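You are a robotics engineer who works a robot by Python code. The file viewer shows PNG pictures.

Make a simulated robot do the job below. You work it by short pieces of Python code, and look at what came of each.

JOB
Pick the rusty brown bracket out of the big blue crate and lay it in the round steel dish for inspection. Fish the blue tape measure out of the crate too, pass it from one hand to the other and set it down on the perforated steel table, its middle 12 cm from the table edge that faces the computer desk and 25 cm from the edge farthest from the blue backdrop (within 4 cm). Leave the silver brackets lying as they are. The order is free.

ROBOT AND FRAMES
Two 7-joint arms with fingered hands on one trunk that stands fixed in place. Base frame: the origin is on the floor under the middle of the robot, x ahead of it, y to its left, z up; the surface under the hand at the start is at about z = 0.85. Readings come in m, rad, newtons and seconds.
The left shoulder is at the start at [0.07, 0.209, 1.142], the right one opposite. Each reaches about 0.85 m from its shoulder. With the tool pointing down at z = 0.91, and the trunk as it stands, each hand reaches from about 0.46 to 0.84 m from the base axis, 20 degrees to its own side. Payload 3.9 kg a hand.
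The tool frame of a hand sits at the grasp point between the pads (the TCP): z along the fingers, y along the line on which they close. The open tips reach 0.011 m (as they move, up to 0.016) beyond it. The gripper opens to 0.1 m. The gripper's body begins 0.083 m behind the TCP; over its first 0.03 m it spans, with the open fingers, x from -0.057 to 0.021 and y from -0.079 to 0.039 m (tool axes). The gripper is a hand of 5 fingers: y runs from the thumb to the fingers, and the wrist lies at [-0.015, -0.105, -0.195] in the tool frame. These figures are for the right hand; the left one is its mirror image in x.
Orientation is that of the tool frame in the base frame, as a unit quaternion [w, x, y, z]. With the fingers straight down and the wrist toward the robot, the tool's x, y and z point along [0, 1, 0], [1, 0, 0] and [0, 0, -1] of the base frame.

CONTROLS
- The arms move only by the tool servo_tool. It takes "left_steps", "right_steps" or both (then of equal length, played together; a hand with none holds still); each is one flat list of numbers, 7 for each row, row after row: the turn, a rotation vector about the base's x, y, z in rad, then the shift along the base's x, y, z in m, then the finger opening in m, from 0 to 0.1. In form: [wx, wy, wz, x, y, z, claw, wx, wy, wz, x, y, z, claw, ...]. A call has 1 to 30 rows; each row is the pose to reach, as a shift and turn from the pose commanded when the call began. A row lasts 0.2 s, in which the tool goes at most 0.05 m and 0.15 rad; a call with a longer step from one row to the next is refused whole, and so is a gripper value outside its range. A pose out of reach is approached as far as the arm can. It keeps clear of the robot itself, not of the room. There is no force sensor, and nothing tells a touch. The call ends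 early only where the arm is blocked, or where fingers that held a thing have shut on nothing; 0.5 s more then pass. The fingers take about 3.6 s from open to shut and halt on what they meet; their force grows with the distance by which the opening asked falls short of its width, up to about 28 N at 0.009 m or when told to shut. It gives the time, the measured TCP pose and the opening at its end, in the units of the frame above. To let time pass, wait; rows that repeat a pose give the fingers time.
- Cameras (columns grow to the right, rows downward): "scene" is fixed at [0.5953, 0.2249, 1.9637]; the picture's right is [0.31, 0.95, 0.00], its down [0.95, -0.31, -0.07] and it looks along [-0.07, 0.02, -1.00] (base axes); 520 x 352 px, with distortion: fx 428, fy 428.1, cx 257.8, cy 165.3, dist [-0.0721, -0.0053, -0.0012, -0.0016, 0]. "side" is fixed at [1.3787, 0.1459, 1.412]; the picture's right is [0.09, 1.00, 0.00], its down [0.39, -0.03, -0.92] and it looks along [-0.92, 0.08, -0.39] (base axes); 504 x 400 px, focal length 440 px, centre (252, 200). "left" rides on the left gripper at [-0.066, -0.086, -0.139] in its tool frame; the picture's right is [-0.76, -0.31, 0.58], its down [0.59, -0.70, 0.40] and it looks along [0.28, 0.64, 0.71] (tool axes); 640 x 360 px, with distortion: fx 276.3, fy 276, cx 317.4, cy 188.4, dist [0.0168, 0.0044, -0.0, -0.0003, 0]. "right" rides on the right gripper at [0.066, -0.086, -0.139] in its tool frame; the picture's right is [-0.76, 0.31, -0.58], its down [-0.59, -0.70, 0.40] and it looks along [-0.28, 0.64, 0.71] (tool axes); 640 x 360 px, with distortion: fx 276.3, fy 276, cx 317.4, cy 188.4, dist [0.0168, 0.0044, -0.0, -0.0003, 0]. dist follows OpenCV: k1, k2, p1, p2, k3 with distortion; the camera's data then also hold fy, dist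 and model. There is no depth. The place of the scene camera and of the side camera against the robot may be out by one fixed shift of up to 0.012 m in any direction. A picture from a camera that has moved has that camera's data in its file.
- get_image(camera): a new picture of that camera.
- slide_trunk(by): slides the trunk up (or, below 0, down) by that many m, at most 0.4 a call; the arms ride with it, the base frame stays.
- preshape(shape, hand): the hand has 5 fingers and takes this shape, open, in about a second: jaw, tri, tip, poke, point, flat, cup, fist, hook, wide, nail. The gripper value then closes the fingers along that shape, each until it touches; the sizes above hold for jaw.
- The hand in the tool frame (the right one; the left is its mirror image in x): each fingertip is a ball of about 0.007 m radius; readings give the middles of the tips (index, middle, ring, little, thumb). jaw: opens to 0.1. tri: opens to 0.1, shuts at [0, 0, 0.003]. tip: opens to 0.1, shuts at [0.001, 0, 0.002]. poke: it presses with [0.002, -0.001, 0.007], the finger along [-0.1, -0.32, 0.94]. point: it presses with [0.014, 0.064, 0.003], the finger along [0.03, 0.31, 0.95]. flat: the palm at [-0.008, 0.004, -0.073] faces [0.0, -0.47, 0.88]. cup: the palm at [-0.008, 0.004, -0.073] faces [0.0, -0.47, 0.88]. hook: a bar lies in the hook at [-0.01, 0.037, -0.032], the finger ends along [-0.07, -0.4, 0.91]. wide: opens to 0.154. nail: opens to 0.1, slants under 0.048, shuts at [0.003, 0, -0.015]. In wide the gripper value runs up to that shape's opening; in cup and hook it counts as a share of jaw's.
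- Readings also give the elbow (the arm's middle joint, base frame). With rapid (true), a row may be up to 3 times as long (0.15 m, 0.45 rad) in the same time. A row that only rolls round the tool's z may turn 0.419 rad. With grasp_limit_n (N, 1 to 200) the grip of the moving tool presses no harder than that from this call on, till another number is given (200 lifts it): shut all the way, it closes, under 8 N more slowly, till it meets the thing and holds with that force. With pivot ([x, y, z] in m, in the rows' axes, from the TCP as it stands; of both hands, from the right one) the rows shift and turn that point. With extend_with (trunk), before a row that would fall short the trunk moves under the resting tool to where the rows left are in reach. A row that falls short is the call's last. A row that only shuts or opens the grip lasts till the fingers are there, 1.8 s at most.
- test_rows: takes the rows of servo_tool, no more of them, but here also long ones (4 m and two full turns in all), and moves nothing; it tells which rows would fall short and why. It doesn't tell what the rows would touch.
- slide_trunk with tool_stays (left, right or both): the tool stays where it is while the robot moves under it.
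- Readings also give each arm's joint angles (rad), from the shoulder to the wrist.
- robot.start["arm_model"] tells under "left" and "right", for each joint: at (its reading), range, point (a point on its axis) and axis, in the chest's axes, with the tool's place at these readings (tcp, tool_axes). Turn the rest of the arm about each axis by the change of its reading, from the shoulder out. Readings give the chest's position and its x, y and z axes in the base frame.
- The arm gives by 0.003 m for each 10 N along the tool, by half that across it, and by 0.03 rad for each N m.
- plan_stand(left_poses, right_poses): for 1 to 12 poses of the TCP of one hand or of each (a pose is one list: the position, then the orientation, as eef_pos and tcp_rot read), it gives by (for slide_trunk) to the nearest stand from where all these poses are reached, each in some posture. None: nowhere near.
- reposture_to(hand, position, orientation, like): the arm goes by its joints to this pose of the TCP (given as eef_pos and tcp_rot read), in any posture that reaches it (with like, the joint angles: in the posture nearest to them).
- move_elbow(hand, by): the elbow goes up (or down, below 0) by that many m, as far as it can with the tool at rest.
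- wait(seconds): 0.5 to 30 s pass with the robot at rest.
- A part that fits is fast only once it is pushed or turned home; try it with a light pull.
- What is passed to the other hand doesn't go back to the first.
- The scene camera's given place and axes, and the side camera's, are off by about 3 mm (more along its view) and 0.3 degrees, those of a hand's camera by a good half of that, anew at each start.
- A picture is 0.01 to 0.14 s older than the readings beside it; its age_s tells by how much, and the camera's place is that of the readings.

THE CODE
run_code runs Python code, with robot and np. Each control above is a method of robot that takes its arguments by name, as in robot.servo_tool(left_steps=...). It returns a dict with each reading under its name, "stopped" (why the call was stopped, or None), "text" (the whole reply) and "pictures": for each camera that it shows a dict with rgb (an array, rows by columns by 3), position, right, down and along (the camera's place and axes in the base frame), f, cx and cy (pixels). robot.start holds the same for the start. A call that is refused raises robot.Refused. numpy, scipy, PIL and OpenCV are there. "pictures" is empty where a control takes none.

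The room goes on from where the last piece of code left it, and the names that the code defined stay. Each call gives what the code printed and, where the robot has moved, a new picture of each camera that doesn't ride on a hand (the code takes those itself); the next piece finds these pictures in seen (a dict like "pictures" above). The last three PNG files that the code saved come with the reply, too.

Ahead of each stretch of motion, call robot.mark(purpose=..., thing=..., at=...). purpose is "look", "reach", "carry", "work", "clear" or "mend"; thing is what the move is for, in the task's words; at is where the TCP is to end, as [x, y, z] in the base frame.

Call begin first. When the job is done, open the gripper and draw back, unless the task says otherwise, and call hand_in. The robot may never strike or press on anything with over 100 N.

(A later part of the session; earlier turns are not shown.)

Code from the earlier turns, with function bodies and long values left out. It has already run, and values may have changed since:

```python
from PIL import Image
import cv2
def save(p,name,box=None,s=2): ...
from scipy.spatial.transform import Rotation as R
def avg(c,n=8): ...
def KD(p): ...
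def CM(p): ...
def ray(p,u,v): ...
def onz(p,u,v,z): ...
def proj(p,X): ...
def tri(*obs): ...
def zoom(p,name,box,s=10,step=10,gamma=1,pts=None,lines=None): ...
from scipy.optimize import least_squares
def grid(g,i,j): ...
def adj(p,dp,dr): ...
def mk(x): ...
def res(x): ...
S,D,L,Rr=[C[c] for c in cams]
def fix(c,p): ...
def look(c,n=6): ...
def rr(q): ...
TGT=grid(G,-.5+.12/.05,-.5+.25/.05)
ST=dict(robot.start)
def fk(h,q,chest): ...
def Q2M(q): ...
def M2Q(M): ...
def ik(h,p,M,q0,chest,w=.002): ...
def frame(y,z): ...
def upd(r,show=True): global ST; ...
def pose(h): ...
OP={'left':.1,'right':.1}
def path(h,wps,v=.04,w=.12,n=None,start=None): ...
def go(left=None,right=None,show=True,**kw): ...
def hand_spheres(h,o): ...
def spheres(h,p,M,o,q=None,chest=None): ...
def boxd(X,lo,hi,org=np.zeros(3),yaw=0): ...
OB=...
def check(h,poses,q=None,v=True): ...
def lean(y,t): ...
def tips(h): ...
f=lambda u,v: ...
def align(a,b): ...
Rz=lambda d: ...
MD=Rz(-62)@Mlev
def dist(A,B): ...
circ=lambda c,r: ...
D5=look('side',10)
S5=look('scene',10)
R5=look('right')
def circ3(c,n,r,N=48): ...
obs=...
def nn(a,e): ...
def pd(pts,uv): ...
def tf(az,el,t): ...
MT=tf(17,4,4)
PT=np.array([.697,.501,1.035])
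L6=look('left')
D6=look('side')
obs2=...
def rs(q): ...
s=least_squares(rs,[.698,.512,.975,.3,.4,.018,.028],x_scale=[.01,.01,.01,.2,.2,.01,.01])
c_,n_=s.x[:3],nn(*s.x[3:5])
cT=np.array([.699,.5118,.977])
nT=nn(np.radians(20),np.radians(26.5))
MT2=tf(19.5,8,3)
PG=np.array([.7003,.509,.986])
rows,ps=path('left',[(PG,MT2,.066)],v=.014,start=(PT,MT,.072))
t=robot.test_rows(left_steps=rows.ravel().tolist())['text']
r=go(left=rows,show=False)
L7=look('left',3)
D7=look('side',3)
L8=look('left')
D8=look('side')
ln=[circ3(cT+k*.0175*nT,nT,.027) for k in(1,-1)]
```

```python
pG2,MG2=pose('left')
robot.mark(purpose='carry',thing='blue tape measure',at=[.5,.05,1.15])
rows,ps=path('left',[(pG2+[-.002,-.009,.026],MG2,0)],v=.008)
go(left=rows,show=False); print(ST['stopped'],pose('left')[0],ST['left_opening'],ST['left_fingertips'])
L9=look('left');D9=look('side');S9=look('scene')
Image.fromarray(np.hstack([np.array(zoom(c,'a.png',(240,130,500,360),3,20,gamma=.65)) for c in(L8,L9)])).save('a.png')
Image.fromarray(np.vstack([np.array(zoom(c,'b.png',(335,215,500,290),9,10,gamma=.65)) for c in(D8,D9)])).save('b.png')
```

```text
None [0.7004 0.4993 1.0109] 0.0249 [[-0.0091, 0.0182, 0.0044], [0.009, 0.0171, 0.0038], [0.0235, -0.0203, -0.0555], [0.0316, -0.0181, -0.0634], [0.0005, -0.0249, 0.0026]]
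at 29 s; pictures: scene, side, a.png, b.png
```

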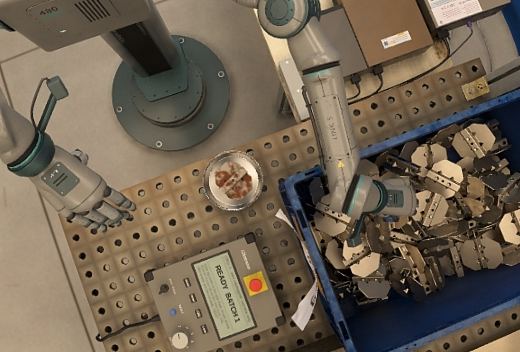

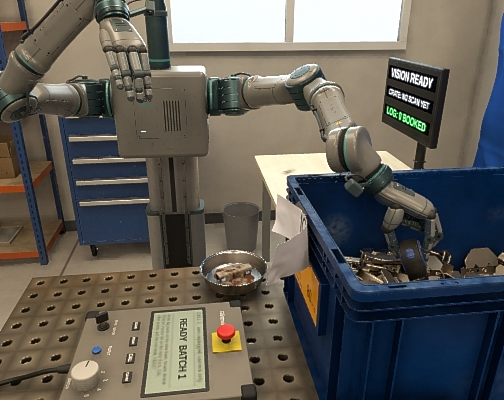

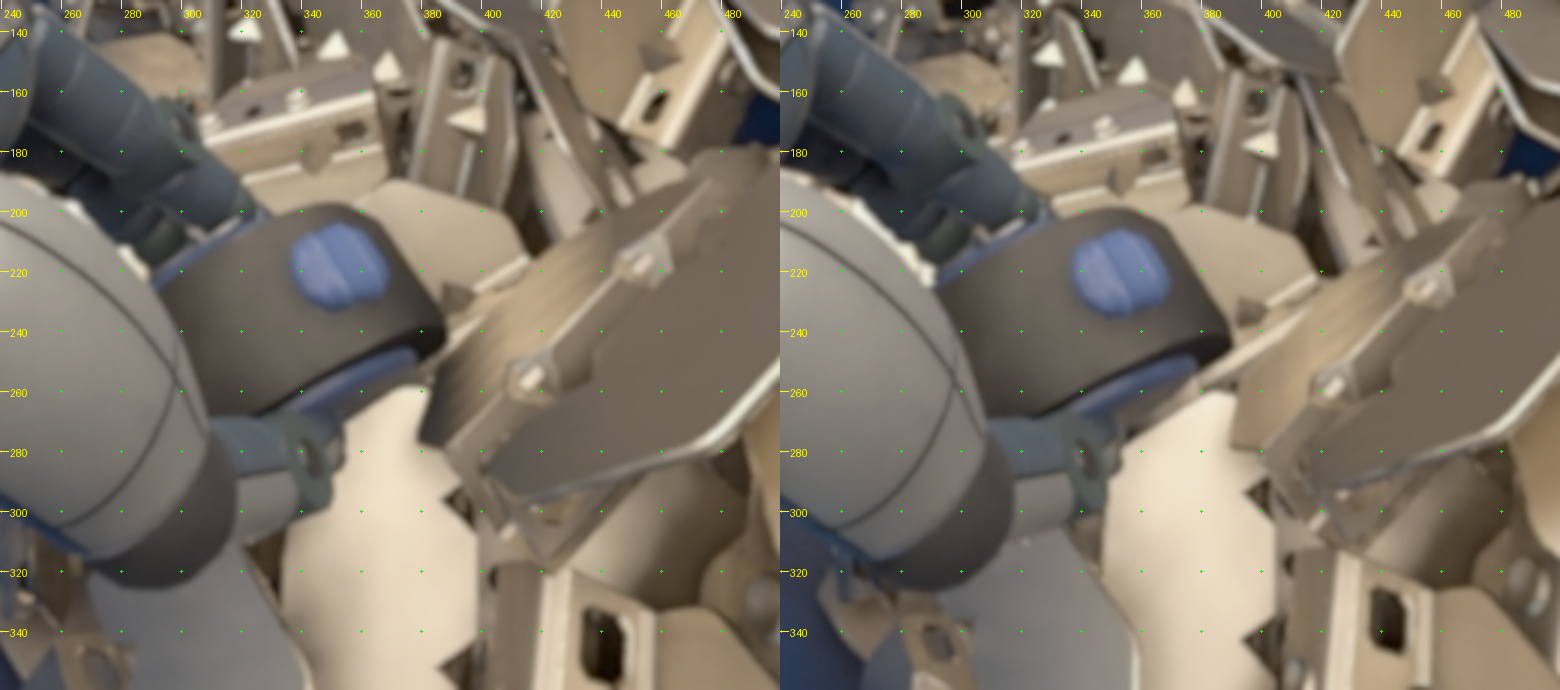

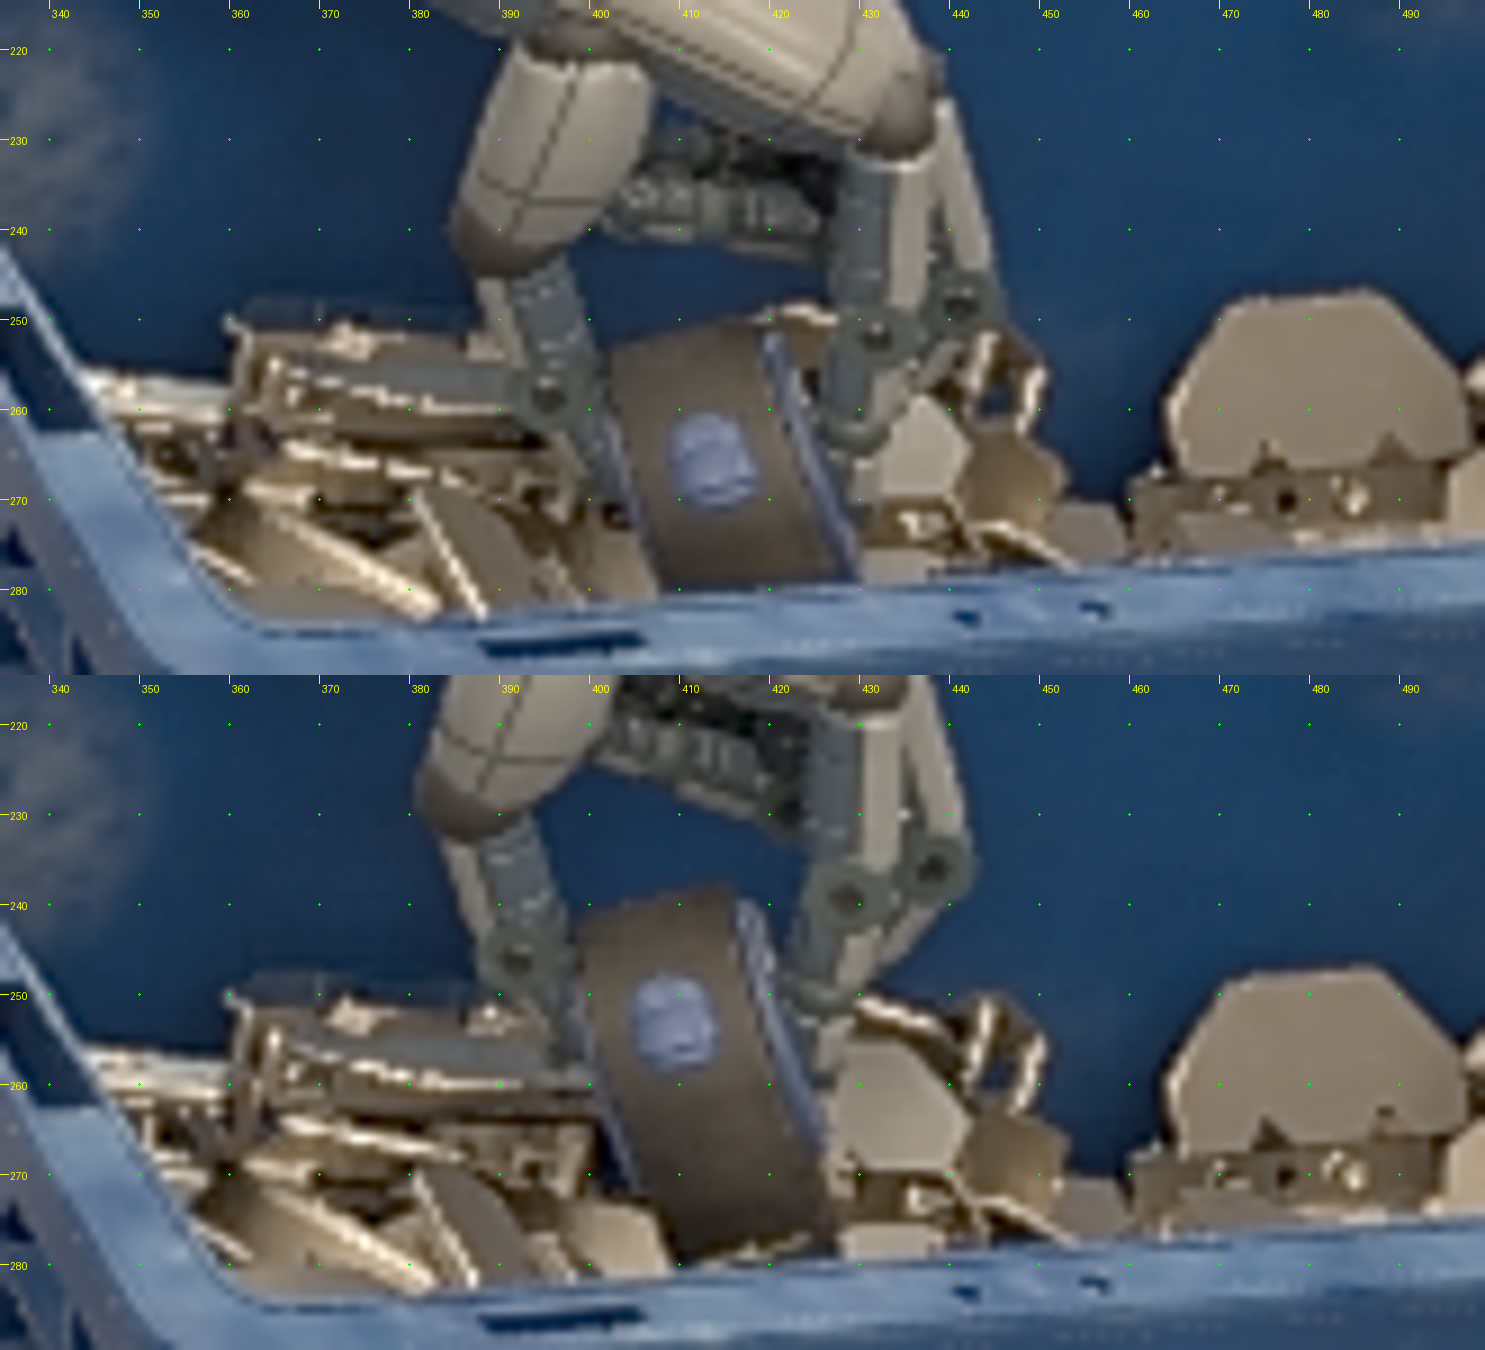

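```python
ct=MG2.T@(np.array([.6995,.5118,.9765])-pG2); nt2=MG2.T@nn(np.radians(19),np.radians(24.5)); print(ct,nt2)
Ft=frame(nt2,[0,0,1.])  # tape frame in left tool frame
def handover(H,g,b,roll=0):
    g,b=np.radians([g,b]); d=np.array([np.sin(g),-np.cos(g),0]); a=np.array([np.cos(g),np.sin(g),0]); z=np.array([0,0,1.])
    n=np.cos(b)*z+np.sin(b)*d; F=frame(n,np.cos(b)*d-np.sin(b)*z); Ml=F@Ft.T; Mr=R.from_rotvec(n*np.radians(roll)).as_matrix()@frame(a,-n)
    return np.array(H)-Ml@ct,Ml,np.array(H),Mr,n
def hand_spheres(h,o):
    s=1 if h=='right' else -1; g=o/2+.007; A=[]
    for x,b in[(.009,.009),(-.009,.019)]:
        for t in np.linspace(0,1,9): A.append([x,g*(1-t)+.027*t+b*np.sin(np.pi*t),.003*(1-t)-.072*t,.008+.003*t])
    for x in(-.024,-.036):
        for y in(-.016,0,.015,.028): A.append([x,y,-.04 if x>-.03 else -.047,.009])
    for t in np.linspace(0,1,11): A.append([.003*t,-g*(1-t)-.025*t-.018*np.sin(np.pi*t),.003-.09*t,.008+.009*t])
    for x in(.003,-.018,-.04):
        for t in np.linspace(0,1,4): A.append([x,.02-.06*t,-.08-.035*t,.016+.005*t])
    A+=[[-.015,-.06,-.135,.033],[-.015,-.08,-.162,.036],[-.015,-.105,-.195,.052],[.069,-.091,-.146,.02],[.04,-.08,-.143,.01]]
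    A=np.array(A);A[:,0]*=s;return A
ch=np.array(ST['chest position']);ql0=np.array(ST['left_joint angles']);qr0=np.array(ST['right_joint angles'])
def slerp(A,B,t): return R.from_rotvec(t*R.from_matrix(B@A.T).as_rotvec()).as_matrix()@A
def lpath(pl,Ml,**k):
    p,M=pose('left')
    return path('left',[(p+[-.008,-.015,.055],M,0),([.655,.43,1.165],slerp(M,Ml,.15),0),([.55,.29,1.215],slerp(M,Ml,.5),0),(pl,Ml,0)],**k)
for H in([.46,.06,1.15],[.5,.05,1.12]):
  for g in(15,30,45):
    for b in(0,25,45):
        pl,Ml,pr,Mr,n=handover(H,g,b)
        rl,psl=lpath(pl,Ml,n=12); ql,Al=check('left',psl,v=False)
        rr_,psr=path('right',[(pr+n*.06,Mr,.09),(pr,Mr,.09)],n=6); qr,Ar=check('right',psr,v=False)
        cl=min((boxd(A[:,:3],np.array(b_[0]),np.array(b_[1]),*b_[2:])-A[:,3]).min() for A in Al[2:] for b_ in OB.values())
        print(H,g,b,'L',ql.round(2),fk('left',ql,ch)[2][3].round(2),'R',qr.round(2),fk('right',qr,ch)[2][3].round(2),'%.3f %.3f'%(dist(Al[-1],Ar[-1]),cl))
```

```text
[0.0038 0.0007 0.0112] [-0.005   0.9599 -0.2804]
[0.46, 0.06, 1.15] 15 0 L [ 2.97  1.89 -0.    2.28  0.36 -0.67 -1.8 ] [0.08 0.48 1.1 ] R [ 1.3   0.2   2.27  1.95 -0.3   2.68  3.  ] [ 0.35 -0.24  1.13] 0.020 0.068
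[0.46, 0.06, 1.15] 15 25 L [ 2.23  1.37  0.93  2.16  0.23 -0.65 -1.4 ] [0.14 0.49 1.22] R [ 0.98  0.08  2.57  2.05 -0.41  2.64  3.  ] [ 0.32 -0.22  1.05] 0.020 0.068
[0.46, 0.06, 1.15] 15 45 L [ 2.13  1.26  1.24  2.1  -0.4  -0.81 -0.59] [0.17 0.47 1.24] R [ 0.82 -0.05  2.57  2.18 -0.76  2.77  3.  ] [ 0.3  -0.18  1.01] 0.020 0.068
[0.46, 0.06, 1.15] 30 0 L [ 2.97  1.94 -0.04  2.38 -2.86  0.41  0.75] [0.08 0.48 1.08] R [1.28 0.26 2.31 1.96 0.05 2.38 3.  ] [ 0.35 -0.26  1.13] 0.020 0.068
[0.46, 0.06, 1.15] 30 25 L [ 2.28  1.51  0.92  2.38 -0.29 -0.24 -1.1 ] [0.11 0.49 1.2 ] R [1.05 0.18 2.57 1.92 0.13 2.34 3.  ] [ 0.33 -0.24  1.07] 0.020 0.068
[0.46, 0.06, 1.15] 30 45 L [ 2.27  1.33  1.14  2.28 -0.92 -0.61 -0.07] [0.15 0.48 1.24] R [1.06 0.32 2.57 1.65 0.86 1.94 3.  ] [ 0.32 -0.28  1.07] 0.020 0.068
[0.46, 0.06, 1.15] 45 0 L [ 2.91  2.23 -0.04  2.51 -2.86  0.04  0.65] [0.06 0.44 1.01] R [1.32 0.36 2.28 1.93 0.43 2.1  2.97] [ 0.34 -0.29  1.14] 0.020 0.068
[0.46, 0.06, 1.15] 45 25 L [ 2.47  1.51  0.75  2.51 -2.49 -0.22  1.14] [0.11 0.5  1.2 ] R [1.07 0.31 2.54 1.85 0.61 2.04 3.  ] [ 0.33 -0.28  1.08] 0.020 0.069
[0.46, 0.06, 1.15] 45 45 L [ 2.39  1.33  1.08  2.43 -1.55 -0.65  0.72] [0.14 0.48 1.25] R [1.02 0.34 2.57 1.68 1.   1.87 3.  ] [ 0.32 -0.29  1.07] 0.020 0.069
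[0.5, 0.05, 1.12] 15 0 L [ 1.77  1.18  1.02  1.95 -2.59  1.06  0.39] [0.2  0.47 1.2 ] R [ 1.19  0.2   2.31  1.89 -0.29  2.51  3.  ] [ 0.34 -0.25  1.1 ] 0.020 0.062
[0.5, 0.05, 1.12] 15 25 L [ 1.87  1.25  1.2   2.01  0.26 -0.66 -1.49] [0.18 0.47 1.21] R [ 0.95  0.1   2.57  1.94 -0.32  2.47  3.  ] [ 0.32 -0.22  1.04] 0.020 0.067
[0.5, 0.05, 1.12] 15 45 L [ 1.95  1.15  1.31  1.97 -0.4  -0.77 -0.69] [0.21 0.46 1.24] R [1.05 0.3  2.57 1.56 0.72 1.92 3.  ] [ 0.33 -0.28  1.07] 0.020 0.067
[0.5, 0.05, 1.12] 30 0 L [ 2.97  2.03 -0.12  2.34 -2.86  0.37  0.64] [0.08 0.47 1.05] R [1.21 0.29 2.31 1.89 0.1  2.22 3.  ] [ 0.34 -0.27  1.11] 0.020 0.067
[0.5, 0.05, 1.12] 30 25 L [ 1.5   1.38  1.61  2.24 -0.28 -0.22 -1.22] [0.15 0.49 1.18] R [1.01 0.24 2.57 1.81 0.29 2.13 3.  ] [ 0.32 -0.26  1.06] 0.020 0.067
[0.5, 0.05, 1.12] 30 45 L [ 2.1   1.22  1.19  2.16 -0.94 -0.52 -0.18] [0.18 0.47 1.24] R [0.99 0.36 2.57 1.6  0.93 1.79 3.  ] [ 0.31 -0.29  1.06] 0.020 0.067
[0.5, 0.05, 1.12] 45 0 L [ 2.97  2.57 -0.1   2.38 -1.22 -0.27 -1.07] [0.06 0.36 0.94] R [1.25 0.37 2.28 1.85 0.43 1.99 2.9 ] [ 0.34 -0.29  1.12] 0.020 0.067
[0.5, 0.05, 1.12] 45 25 L [ 1.49  1.4   1.61  2.42 -2.86 -0.28  1.41] [0.15 0.49 1.18] R [1.04 0.31 2.54 1.74 0.62 1.97 2.9 ] [ 0.32 -0.28  1.07] 0.020 0.068
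[0.5, 0.05, 1.12] 45 45 L [ 2.27  1.21  1.05  2.32 -1.73 -0.52  0.76] [0.18 0.47 1.26] R [0.97 0.37 2.57 1.63 1.   1.77 3.  ] [ 0.31 -0.3   1.06] 0.020 0.069
at 29 s; pictures: none, as the robot has not moved
```

```python
for H,g,b,roll in[([.52,.06,1.12],35,45,5),([.52,.06,1.12],40,48,5),([.5,.07,1.15],40,45,5),([.53,.04,1.13],45,48,0)]:
    pl,Ml,pr,Mr,n=handover(H,g,b,roll); print('----',H,g,b,roll)
    rl,psl=lpath(pl,Ml); ql,Al=check('left',psl,v=False)
    rr_,psr=path('right',[(pr+n*.07,Mr,.09)],n=len(rl)); qr,Ar=check('right',psr,v=False)
    print(len(rl),ql.round(2),qr.round(2),min(dist(A,B) for A,B in zip(Al,Ar)))
    print(robot.test_rows(left_steps=rl.ravel().tolist(),right_steps=rr_.ravel().tolist())['text'][:300])
    r2,ps2=path('right',[(pr+n*.07,Mr,.09),(pr,Mr,.09),(TGT+[0,0,.1],tf(40,0,0),.09),(TGT+[0,0,.018],tf(40,0,0),.09)],n=22)
    print(robot.test_rows(right_steps=r2.ravel().tolist())['text'][:300])
check('right',ps2);check('left',psl);
```

```text
---- [0.52, 0.06, 1.12] 35 45 5
22 [ 2.14  1.2   1.15  2.14 -1.09 -0.48 -0.03] [1.12 0.42 2.57 1.49 1.08 1.72 3.  ] 0.029568560088410425
right hand would fall short: row 12, 13, 14, 15, 16, 17, 18, 19, 20, 21, 22 (row 12: joint 3, 7 at its end (1 is at the shoulder); short by 0.006 m and 0.052 rad; another posture of the arm reaches the last pose; with extend_with the robot looks for a place from which the rows are in reach)
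left fin
right hand would fall short: row 5, 6, 7, 8, 9, 10, 11, 12 (row 5: joint 3, 7 at its end (1 is at the shoulder); short by 0.007 m and 0.07 rad; another posture of the arm reaches the last pose; with extend_with the robot looks for a place from which the rows are in reach)
right fingertips at the las
---- [0.52, 0.06, 1.12] 40 48 5
22 [ 2.2   1.17  1.11  2.17 -1.31 -0.53  0.3 ] [1.13 0.39 2.57 1.4  1.14 1.75 2.91] 0.0295685600884103
every row is in reach
left fingertips at the last pose, as now bent (base frame): [[0.517, 0.043, 1.135], [0.531, 0.054, 1.135], [0.503, 0.109, 1.172], [0.509, 0.116, 1.18], [0.499, 0.078, 1.117]]
right fingertips at the last pose, as now bent (base frame): [[0.59, 0.06, 1.175], [0.598, 0.056, 1.16]
every row is in reach
right fingertips at the last pose, as now bent (base frame): [[0.602, 0.017, 0.867], [0.617, 0.008, 0.863], [0.63, -0.003, 0.867], [0.639, -0.016, 0.888], [0.534, -0.074, 0.864]]
---- [0.5, 0.07, 1.15] 40 45 5
22 [ 2.3   1.27  1.1   2.24 -1.25 -0.56  0.28] [1.18 0.38 2.57 1.48 1.09 1.79 2.99] 0.029568560088410398
right hand would fall short: row 15, 16, 17 (row 15: joint 3, 7 at its end (1 is at the shoulder); short by 0.005 m and 0.052 rad; another posture of the arm reaches the last pose; with extend_with the robot looks for a place from which the rows are in reach)
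left fingertips at the last pose, as now
right hand would fall short: row 10, 11, 12 (row 10: joint 3, 7 at its end (1 is at the shoulder); short by 0.011 m and 0.0 rad; another posture of the arm reaches the last pose; with extend_with the robot looks for a place from which the rows are in reach)
right fingertips at the last pose, as now 
---- [0.53, 0.04, 1.13] 45 48 0
21 [ 2.23  1.07  1.12  2.17 -1.56 -0.56  0.67] [1.22 0.35 2.57 1.24 1.08 1.9  2.8 ] 0.033394443142021314
every row is in reach
left fingertips at the last pose, as now bent (base frame): [[0.529, 0.023, 1.145], [0.541, 0.035, 1.145], [0.509, 0.088, 1.182], [0.515, 0.095, 1.19], [0.507, 0.057, 1.127]]
right fingertips at the last pose, as now bent (base frame): [[0.602, 0.044, 1.182], [0.61, 0.039, 1.16
every row is in reach
right fingertips at the last pose, as now bent (base frame): [[0.602, 0.017, 0.867], [0.617, 0.008, 0.863], [0.63, -0.003, 0.867], [0.639, -0.016, 0.888], [0.534, -0.074, 0.864]]
[0.497 0.001 1.271] [1.66 0.4  2.3  1.67 0.44 2.32 2.99] err 0.0000 paper 0.256 0 elb [ 0.34 -0.3   1.23]
[0.513 0.001 1.269] [1.58 0.38 2.39 1.59 0.49 2.26 2.96] err 0.0000 paper 0.250 0 elb [ 0.34 -0.3   1.21]
[0.532 0.001 1.263] [1.5  0.34 2.49 1.48 0.58 2.2  2.92] err 0.0000 paper 0.242 0 elb [ 0.35 -0.29  1.19]
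[0.546 0.001 1.254] [1.43 0.31 2.56 1.39 0.65 2.15 2.87] err 0.0000 paper 0.234 0 elb [ 0.35 -0.28  1.17]
[0.556 0.001 1.242] [1.39 0.32 2.57 1.32 0.8  2.06 2.87] err 0.0000 paper 0.227 0 elb [ 0.35 -0.29  1.16]
[0.562 0.002 1.229] [1.35 0.33 2.57 1.27 0.92 2.   2.85] err 0.0000 paper 0.219 0 elb [ 0.35 -0.29  1.15]
[0.565 0.002 1.214] [1.31 0.34 2.57 1.24 1.   1.96 2.83] err 0.0000 paper 0.212 0 elb [ 0.34 -0.29  1.14]
[0.567 0.002 1.198] [1.27 0.34 2.57 1.23 1.06 1.93 2.81] err 0.0000 paper 0.206 0 elb [ 0.34 -0.29  1.13]
[0.567 0.003 1.181] [1.23 0.35 2.57 1.24 1.08 1.9  2.8 ] err 0.0000 paper 0.199 0 elb [ 0.34 -0.29  1.12]
[0.554 0.016 1.16 ] [1.15 0.36 2.57 1.33 1.08 1.85 2.86] err 0.0000 paper 0.183 0 elb [ 0.33 -0.29  1.1 ]
[0.531 0.039 1.134] [1.05 0.35 2.57 1.47 1.06 1.78 2.94] err 0.0000 paper 0.162 0 elb [ 0.32 -0.29  1.07]
[0.531 0.038 1.11 ] [1.01 0.37 2.55 1.49 1.05 1.76 2.92] err 0.0000 paper 0.163 0 elb [ 0.32 -0.3   1.06]
[0.536 0.03  1.087] [1.   0.4  2.52 1.51 1.01 1.74 2.87] err 0.0000 box 0.165 9 elb [ 0.31 -0.3   1.06]
[0.543 0.018 1.066] [1.01 0.43 2.47 1.54 0.96 1.72 2.81] err 0.0000 box 0.144 9 elb [ 0.31 -0.31  1.07]
[0.551 0.005 1.044] [1.02 0.48 2.41 1.58 0.88 1.69 2.76] err 0.0000 box 0.122 9 elb [ 0.31 -0.32  1.07]
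[ 0.559 -0.008  1.021] [1.01 0.52 2.36 1.63 0.8  1.64 2.72] err 0.0000 box 0.100 9 elb [ 0.3  -0.33  1.07]
[ 0.566 -0.019  0.997] [0.99 0.55 2.31 1.68 0.72 1.59 2.7 ] err 0.0000 box 0.078 9 elb [ 0.3  -0.34  1.07]
[ 0.571 -0.026  0.971] [0.96 0.57 2.27 1.71 0.66 1.53 2.69] err 0.0000 box 0.058 9 elb [ 0.29 -0.34  1.06]
[ 0.572 -0.028  0.941] [0.91 0.57 2.26 1.7  0.63 1.47 2.69] err 0.0000 box 0.046 10 elb [ 0.28 -0.35  1.05]
[ 0.572 -0.028  0.906] [0.84 0.56 2.25 1.68 0.62 1.39 2.69] err 0.0000 box 0.039 12 elb [ 0.27 -0.34  1.03]
[ 0.572 -0.028  0.88 ] [0.8  0.55 2.25 1.65 0.61 1.34 2.69] err 0.0000 table 0.020 0 elb [ 0.27 -0.34  1.02]
[ 0.572 -0.028  0.866] [0.78 0.55 2.24 1.63 0.6  1.31 2.68] err 0.0000 table 0.007 0 elb [ 0.26 -0.34  1.02]
[0.699 0.497 1.024] [ 1.92  0.7   0.85  0.91 -1.45 -1.41  1.95] err 0.0000 near 0.039 48 elb [0.3  0.38 1.25]
[0.696 0.49  1.049] [ 1.98  0.71  0.86  0.95 -1.43 -1.47  1.96] err 0.0000 near 0.045 48 elb [0.29 0.38 1.26]
[0.688 0.477 1.086] [ 2.07  0.73  0.87  1.03 -1.4  -1.55  1.98] err 0.0000 near 0.057 22 elb [0.28 0.38 1.28]
[0.676 0.46  1.124] [ 2.18  0.8   0.88  1.18 -1.42 -1.59  1.95] err 0.0000 near 0.061 22 elb [0.26 0.4  1.3 ]
[0.662 0.44  1.155] [ 2.28  0.89  0.91  1.34 -1.45 -1.59  1.88] err 0.0000 near 0.074 28 elb [0.23 0.42 1.31]
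[0.647 0.42  1.172] [ 2.35  0.97  0.93  1.48 -1.48 -1.58  1.83] err 0.0000 near 0.071 27 elb [0.21 0.43 1.3 ]
[0.628 0.398 1.185] [ 2.41  1.06  0.95  1.62 -1.5  -1.58  1.78] err 0.0000 near 0.067 26 elb [0.19 0.45 1.3 ]
[0.606 0.376 1.196] [ 2.47  1.14  0.97  1.76 -1.5  -1.58  1.73] err 0.0000 near 0.067 26 elb [0.17 0.46 1.29]
[0.585 0.352 1.205] [ 2.51  1.22  1.    1.88 -1.5  -1.57  1.66] err 0.0000 near 0.073 26 elb [0.16 0.47 1.28]
[0.567 0.327 1.211] [ 2.54  1.28  1.03  1.97 -1.49 -1.54  1.58] err 0.0000 near 0.080 26 elb [0.14 0.48 1.27]
[0.554 0.302 1.215] [ 2.55  1.32  1.05  2.05 -1.48 -1.49  1.5 ] err 0.0000 near 0.084 26 elb [0.14 0.48 1.26]
[0.547 0.276 1.215] [ 2.55  1.34  1.07  2.09 -1.47 -1.41  1.41] err 0.0000 near 0.086 26 elb [0.13 0.48 1.26]
[0.542 0.25  1.213] [ 2.54  1.34  1.08  2.13 -1.47 -1.33  1.33] err 0.0000 near 0.088 9 elb [0.13 0.48 1.26]
[0.537 0.222 1.209] [ 2.52  1.34  1.09  2.16 -1.48 -1.23  1.24] err 0.0000 near 0.096 9 elb [0.13 0.48 1.26]
[0.533 0.194 1.203] [ 2.49  1.33  1.09  2.19 -1.48 -1.13  1.15] err 0.0000 paper 0.107 9 elb [0.14 0.48 1.26]
[0.53  0.165 1.195] [ 2.46  1.3   1.1   2.21 -1.49 -1.02  1.06] err 0.0000 paper 0.118 9 elb [0.14 0.48 1.26]
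[0.527 0.135 1.185] [ 2.42  1.27  1.1   2.21 -1.51 -0.91  0.97] err 0.0000 paper 0.135 9 elb [0.15 0.48 1.26]
[0.525 0.105 1.172] [ 2.36  1.22  1.1   2.21 -1.53 -0.79  0.87] err 0.0000 paper 0.149 22 elb [0.17 0.47 1.27]
[0.524 0.073 1.157] [ 2.3   1.15  1.11  2.2  -1.55 -0.67  0.78] err 0.0000 paper 0.159 22 elb [0.18 0.46 1.27]
[0.523 0.052 1.146] [ 2.25  1.1   1.11  2.18 -1.56 -0.6   0.7 ] err 0.0000 paper 0.170 22 elb [0.2  0.45 1.28]
[0.523 0.041 1.14 ] [ 2.23  1.07  1.12  2.17 -1.56 -0.56  0.67] err 0.0000 paper 0.176 22 elb [0.2  0.45 1.28]
at 29 s; pictures: scene, side
```

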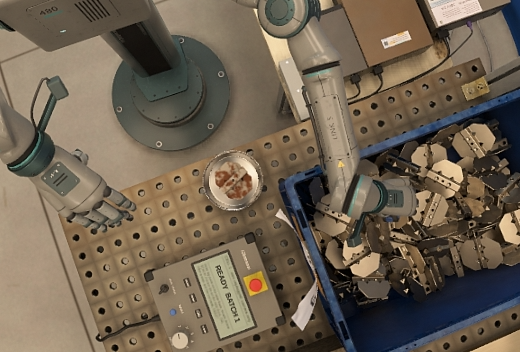

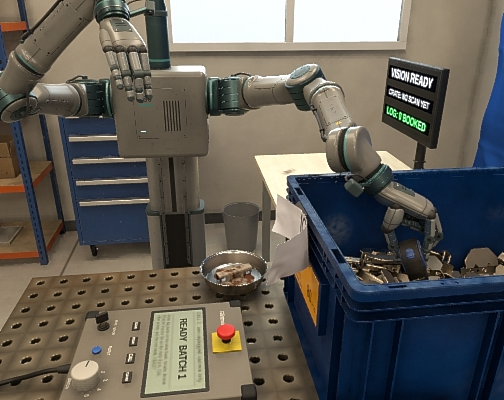

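```python
pl,Ml,pr,Mr,nH=handover([.535,.035,1.12],45,48,0)
p,M=pose('left')
rl,psl=path('left',[(p+[-.006,-.015,.055],M,0),([.66,.435,1.175],slerp(M,Ml,.13),0),([.555,.29,1.222],slerp(M,Ml,.5),0),(pl,Ml,0)],n=23)
ql,Al=check('left',psl,v=False)
rr_,psr=path('right',[(pr+nH*.07,Mr,.094)],n=len(rl)); qr,Ar=check('right',psr,v=False)
tc=np.array([p_+M_@ct for p_,M_,o in psl]); tcl=min(boxd(tc,np.array(b_[0]),np.array(b_[1]),*b_[2:]).min() for b_ in OB.values())
dd=min(dist(A,B) for A,B in zip(Al,Ar)); print(tcl,dd)
t=robot.test_rows(left_steps=rl.ravel().tolist(),right_steps=rr_.ravel().tolist())['text'];print(t[:200])
r2,ps2=path('right',[(pr+nH*.07,Mr,.09),(pr,Mr,.09),(TGT+[0,0,.1],tf(40,0,0),.09),(TGT+[0,0,.018],tf(40,0,0),.09)],n=22)
t2=robot.test_rows(right_steps=r2.ravel().tolist())['text'];print(t2[:200])
assert t.startswith('every') and t2.startswith('every') and tcl>.07 and dd>.02
robot.mark(purpose='carry',thing='blue tape measure',at=pl.round(3).tolist())
upd(robot.preshape(shape='tri',hand='right'),False)
go(left=rl,right=rr_)
LA=look('left');DA=look('side');SA=look('scene');RA=look('right')
p,M=pose('left');c_=p+M@ct;n_=M@nt2
ln=[circ3(c_+k*.017*n_,n_,.027) for k in(1,-1)]+[circ3(c_+k*.012*n_,n_,.034) for k in(1,-1)]
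zoom(RA,'a.png',(220,130,480,360),5,20,gamma=.7,lines=ln,pts=tips('right'))
zoom(DA,'b.png',(100,110,230,220),10,10,gamma=.7,lines=ln,pts=tips('right'))
zoom(SA,'c.png',(90,140,220,260),9,10,gamma=.7,lines=ln,pts=tips('right'))
```

```text
0.08102007767791997 0.03420766466714011
every row is in reach
left fingertips at the last pose, as now bent (base frame): [[0.534, 0.018, 1.135], [0.546, 0.03, 1.135], [0.514, 0.083, 1.172], [0.52, 0.09, 1.18], [0.512, 0.052, 1.117]]
right 
every row is in reach
right fingertips at the last pose, as now bent (base frame): [[0.602, 0.017, 0.867], [0.617, 0.008, 0.863], [0.63, -0.003, 0.867], [0.639, -0.016, 0.888], [0.534, -0.074, 0.864]]
None 
 clock: 35.6
left_eef_pos: [0.527, 0.0381, 1.1296]
left_tcp_rot: [0.206, 0.9, 0.376, 0.084]
left_opening: 0.0242
left_shape: tri
left_fingertips: [[-0.0091, 0.0182, 0.0044], [0.009, 0.0171, 0.0038], [0.0222, -0.019, -0.0551], [0.0316, -0.0181, -0.0634], [-0.001, -0.0258, 0.0033]]
left_joint angles: [2.187, 1.061, 1.129, 2.162, -1.628, -0.543, 0.707]
left_elbow: [0.2143, 0.4491, 1.2773]
right_eef_pos: [0.5721, -0.0029, 1.1666]
right_tcp_rot: [-0.375, 0.347, 0.845, 0.157]
right_opening: 0.0863
right_shape: tri
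right_fingertips: [[0.0085, 0.054, -0.0005], [-0.0088, 0.0543, 0.0041], [-0.0232, -0.0159, -0.041], [-0.0335, -0.0166, -0.0481], [-0.0004, -0.0549, 0.0029]]
right_joint angles: [1.23, 0.393, 2.501, 1.227, 1.171, 1.841, 2.787]
right_elbow: [0.3337, -0.3004, 1.1213]
left joints allow a turn about the tool's z of: [0.0, 0.0]
right joints allow a turn about the tool's z of: [0.175, -0.873]
trunk travel left (down, up): [-0.832, 0.008]
chest position: [-0.0002, -0.0001, 1.1896]
chest axes: [[1.0, 0.0, -0.0002], [0.0, 1.0, -0.0001], [0.0002, 0.0001, 1.0]]
at 44 s; pictures: scene, side, a.png, b.png, c.png
```

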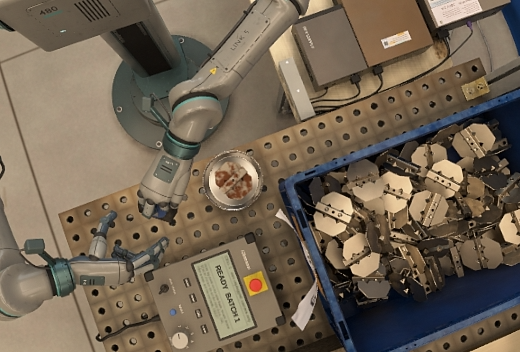

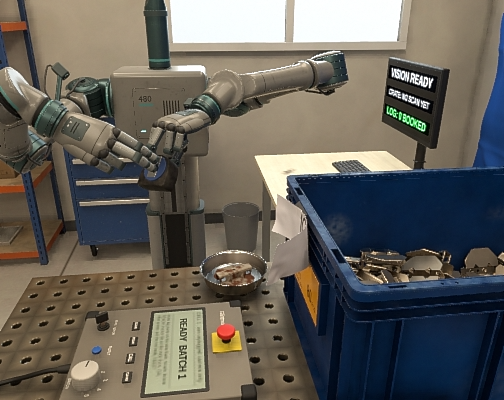

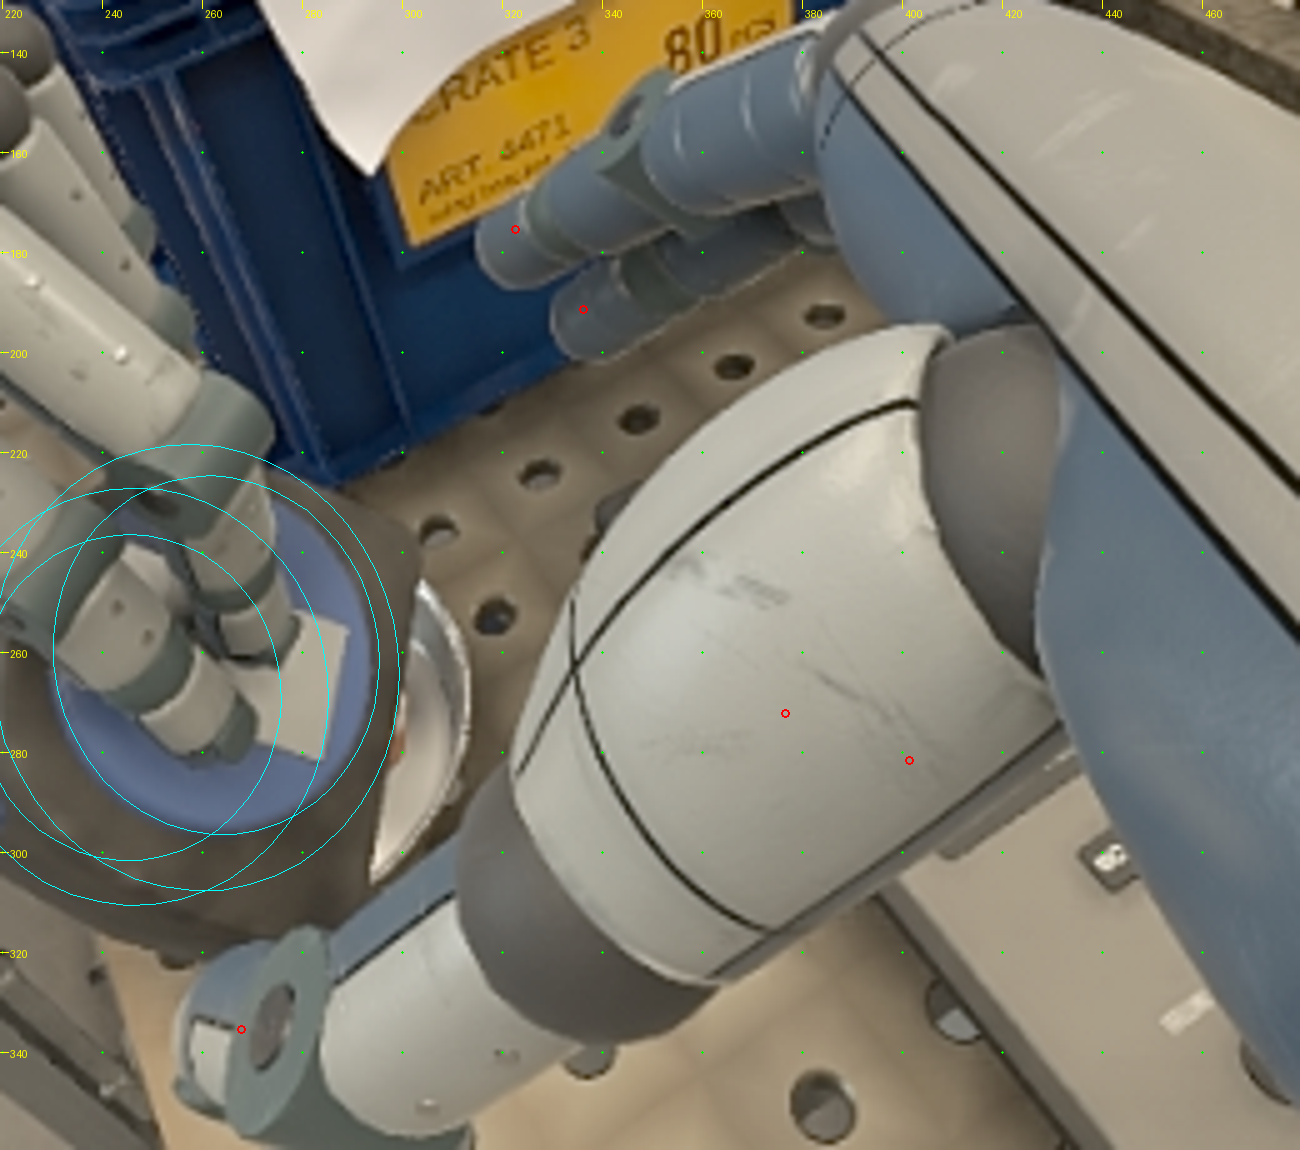

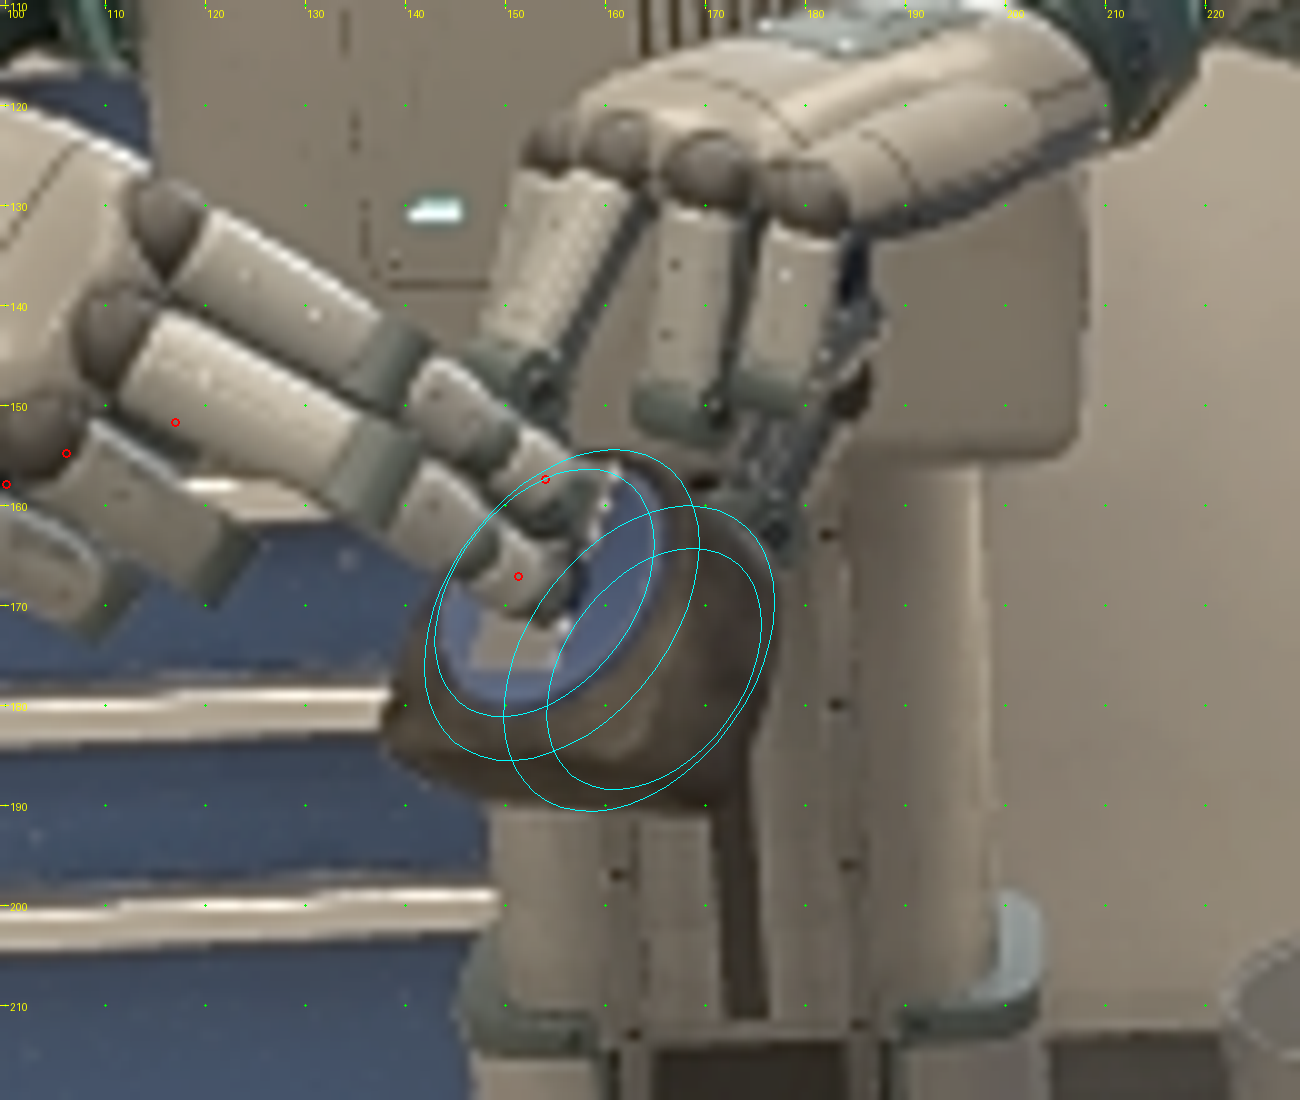

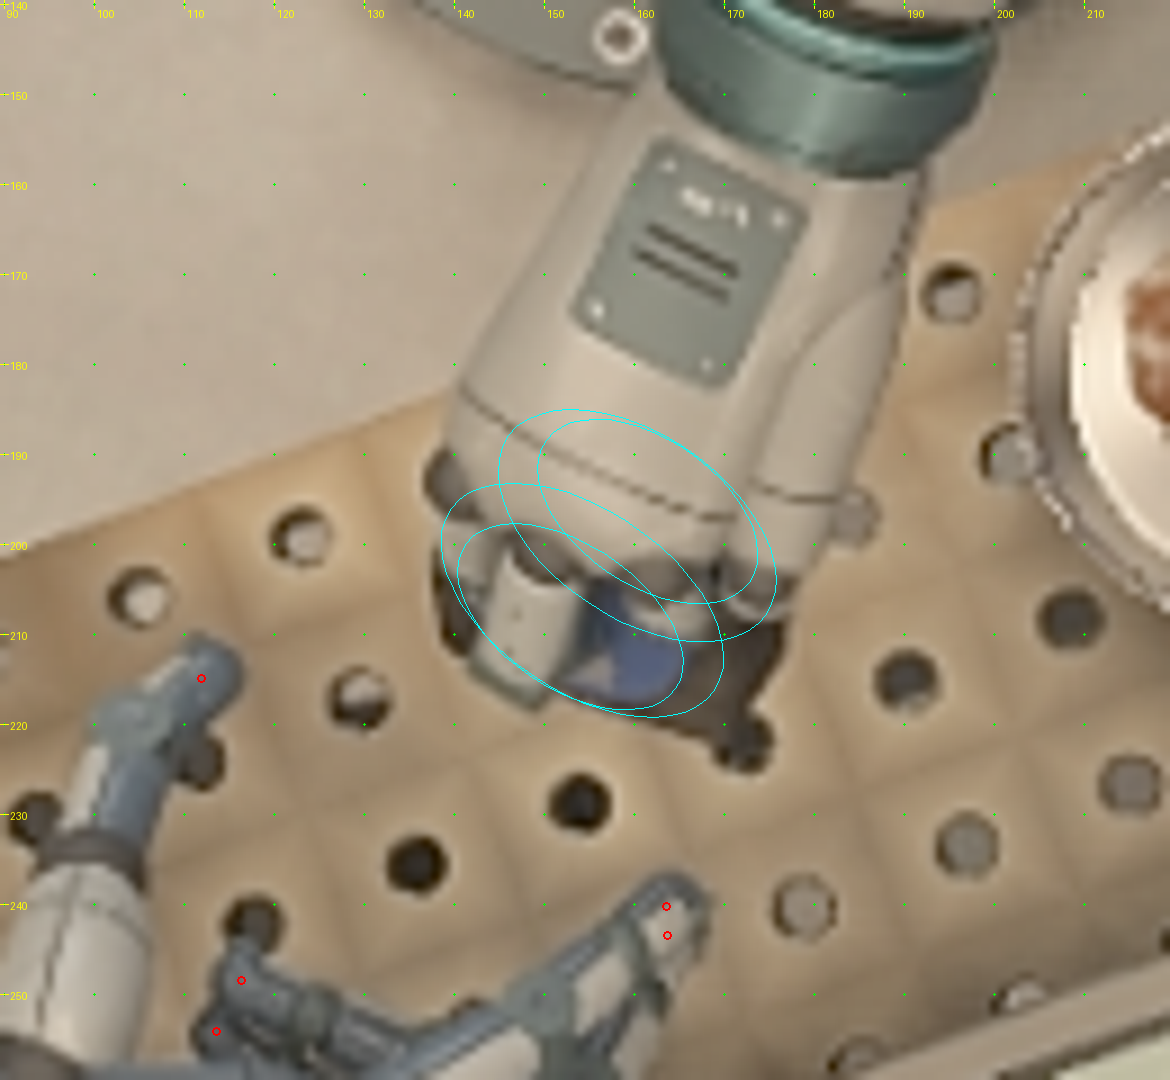

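```python
RB=look('right',1);DB=look('side',1);SB=look('scene',1)
def rect(cam,org,ex,ey,half=.06,N=500):
    g=np.linspace(-half,half,N);X=org+g[None,:,None]*ex-g[:,None,None]*ey
    uv=proj(cam,X.reshape(-1,3)).reshape(N,N,2).astype(np.float32)
    a=cv2.remap((255*(cam['rgb']/255.)**.6).astype(np.uint8),uv[...,0],uv[...,1],cv2.INTER_CUBIC)
    for k in np.arange(-.05,.051,.01):
        for l in np.arange(-.05,.051,.01):
            cv2.circle(a,(int((k+half)/2/half*N),int((l+half)/2/half*N)),3 if abs(k)+abs(l)<1e-6 else 1,(0,255,0),-1)
    return a
ex,ey=Mr[:,1],Mr[:,0]
Image.fromarray(np.vstack([np.hstack([rect(c,c_+.014*n_,ex,ey) for c in(RA,DA,SA)]),np.hstack([rect(RB,c_+.014*n_,ex,ey),rect(DB,c_-.014*n_,ex,ey),rect(LA,c_-.014*n_,ex,ey)])])).save('a.png')
Image.fromarray(np.hstack([np.array(zoom(c,'b.png',(290,110,520,320),3.5,40,gamma=.7)) for c in(S,SB)])).save('b.png')
Image.fromarray(np.hstack([np.array(zoom(c,'c.png',(260,160,420,330),4.5,20,gamma=.65)) for c in(L9,LA)])).save('c.png')
print(c_,n_,nH)
```

```text
[0.5336 0.0369 1.1198] [ 0.5266 -0.5247  0.6689] [ 0.5255 -0.5255  0.6691]
at 47 s; pictures: a.png, b.png, c.png
```

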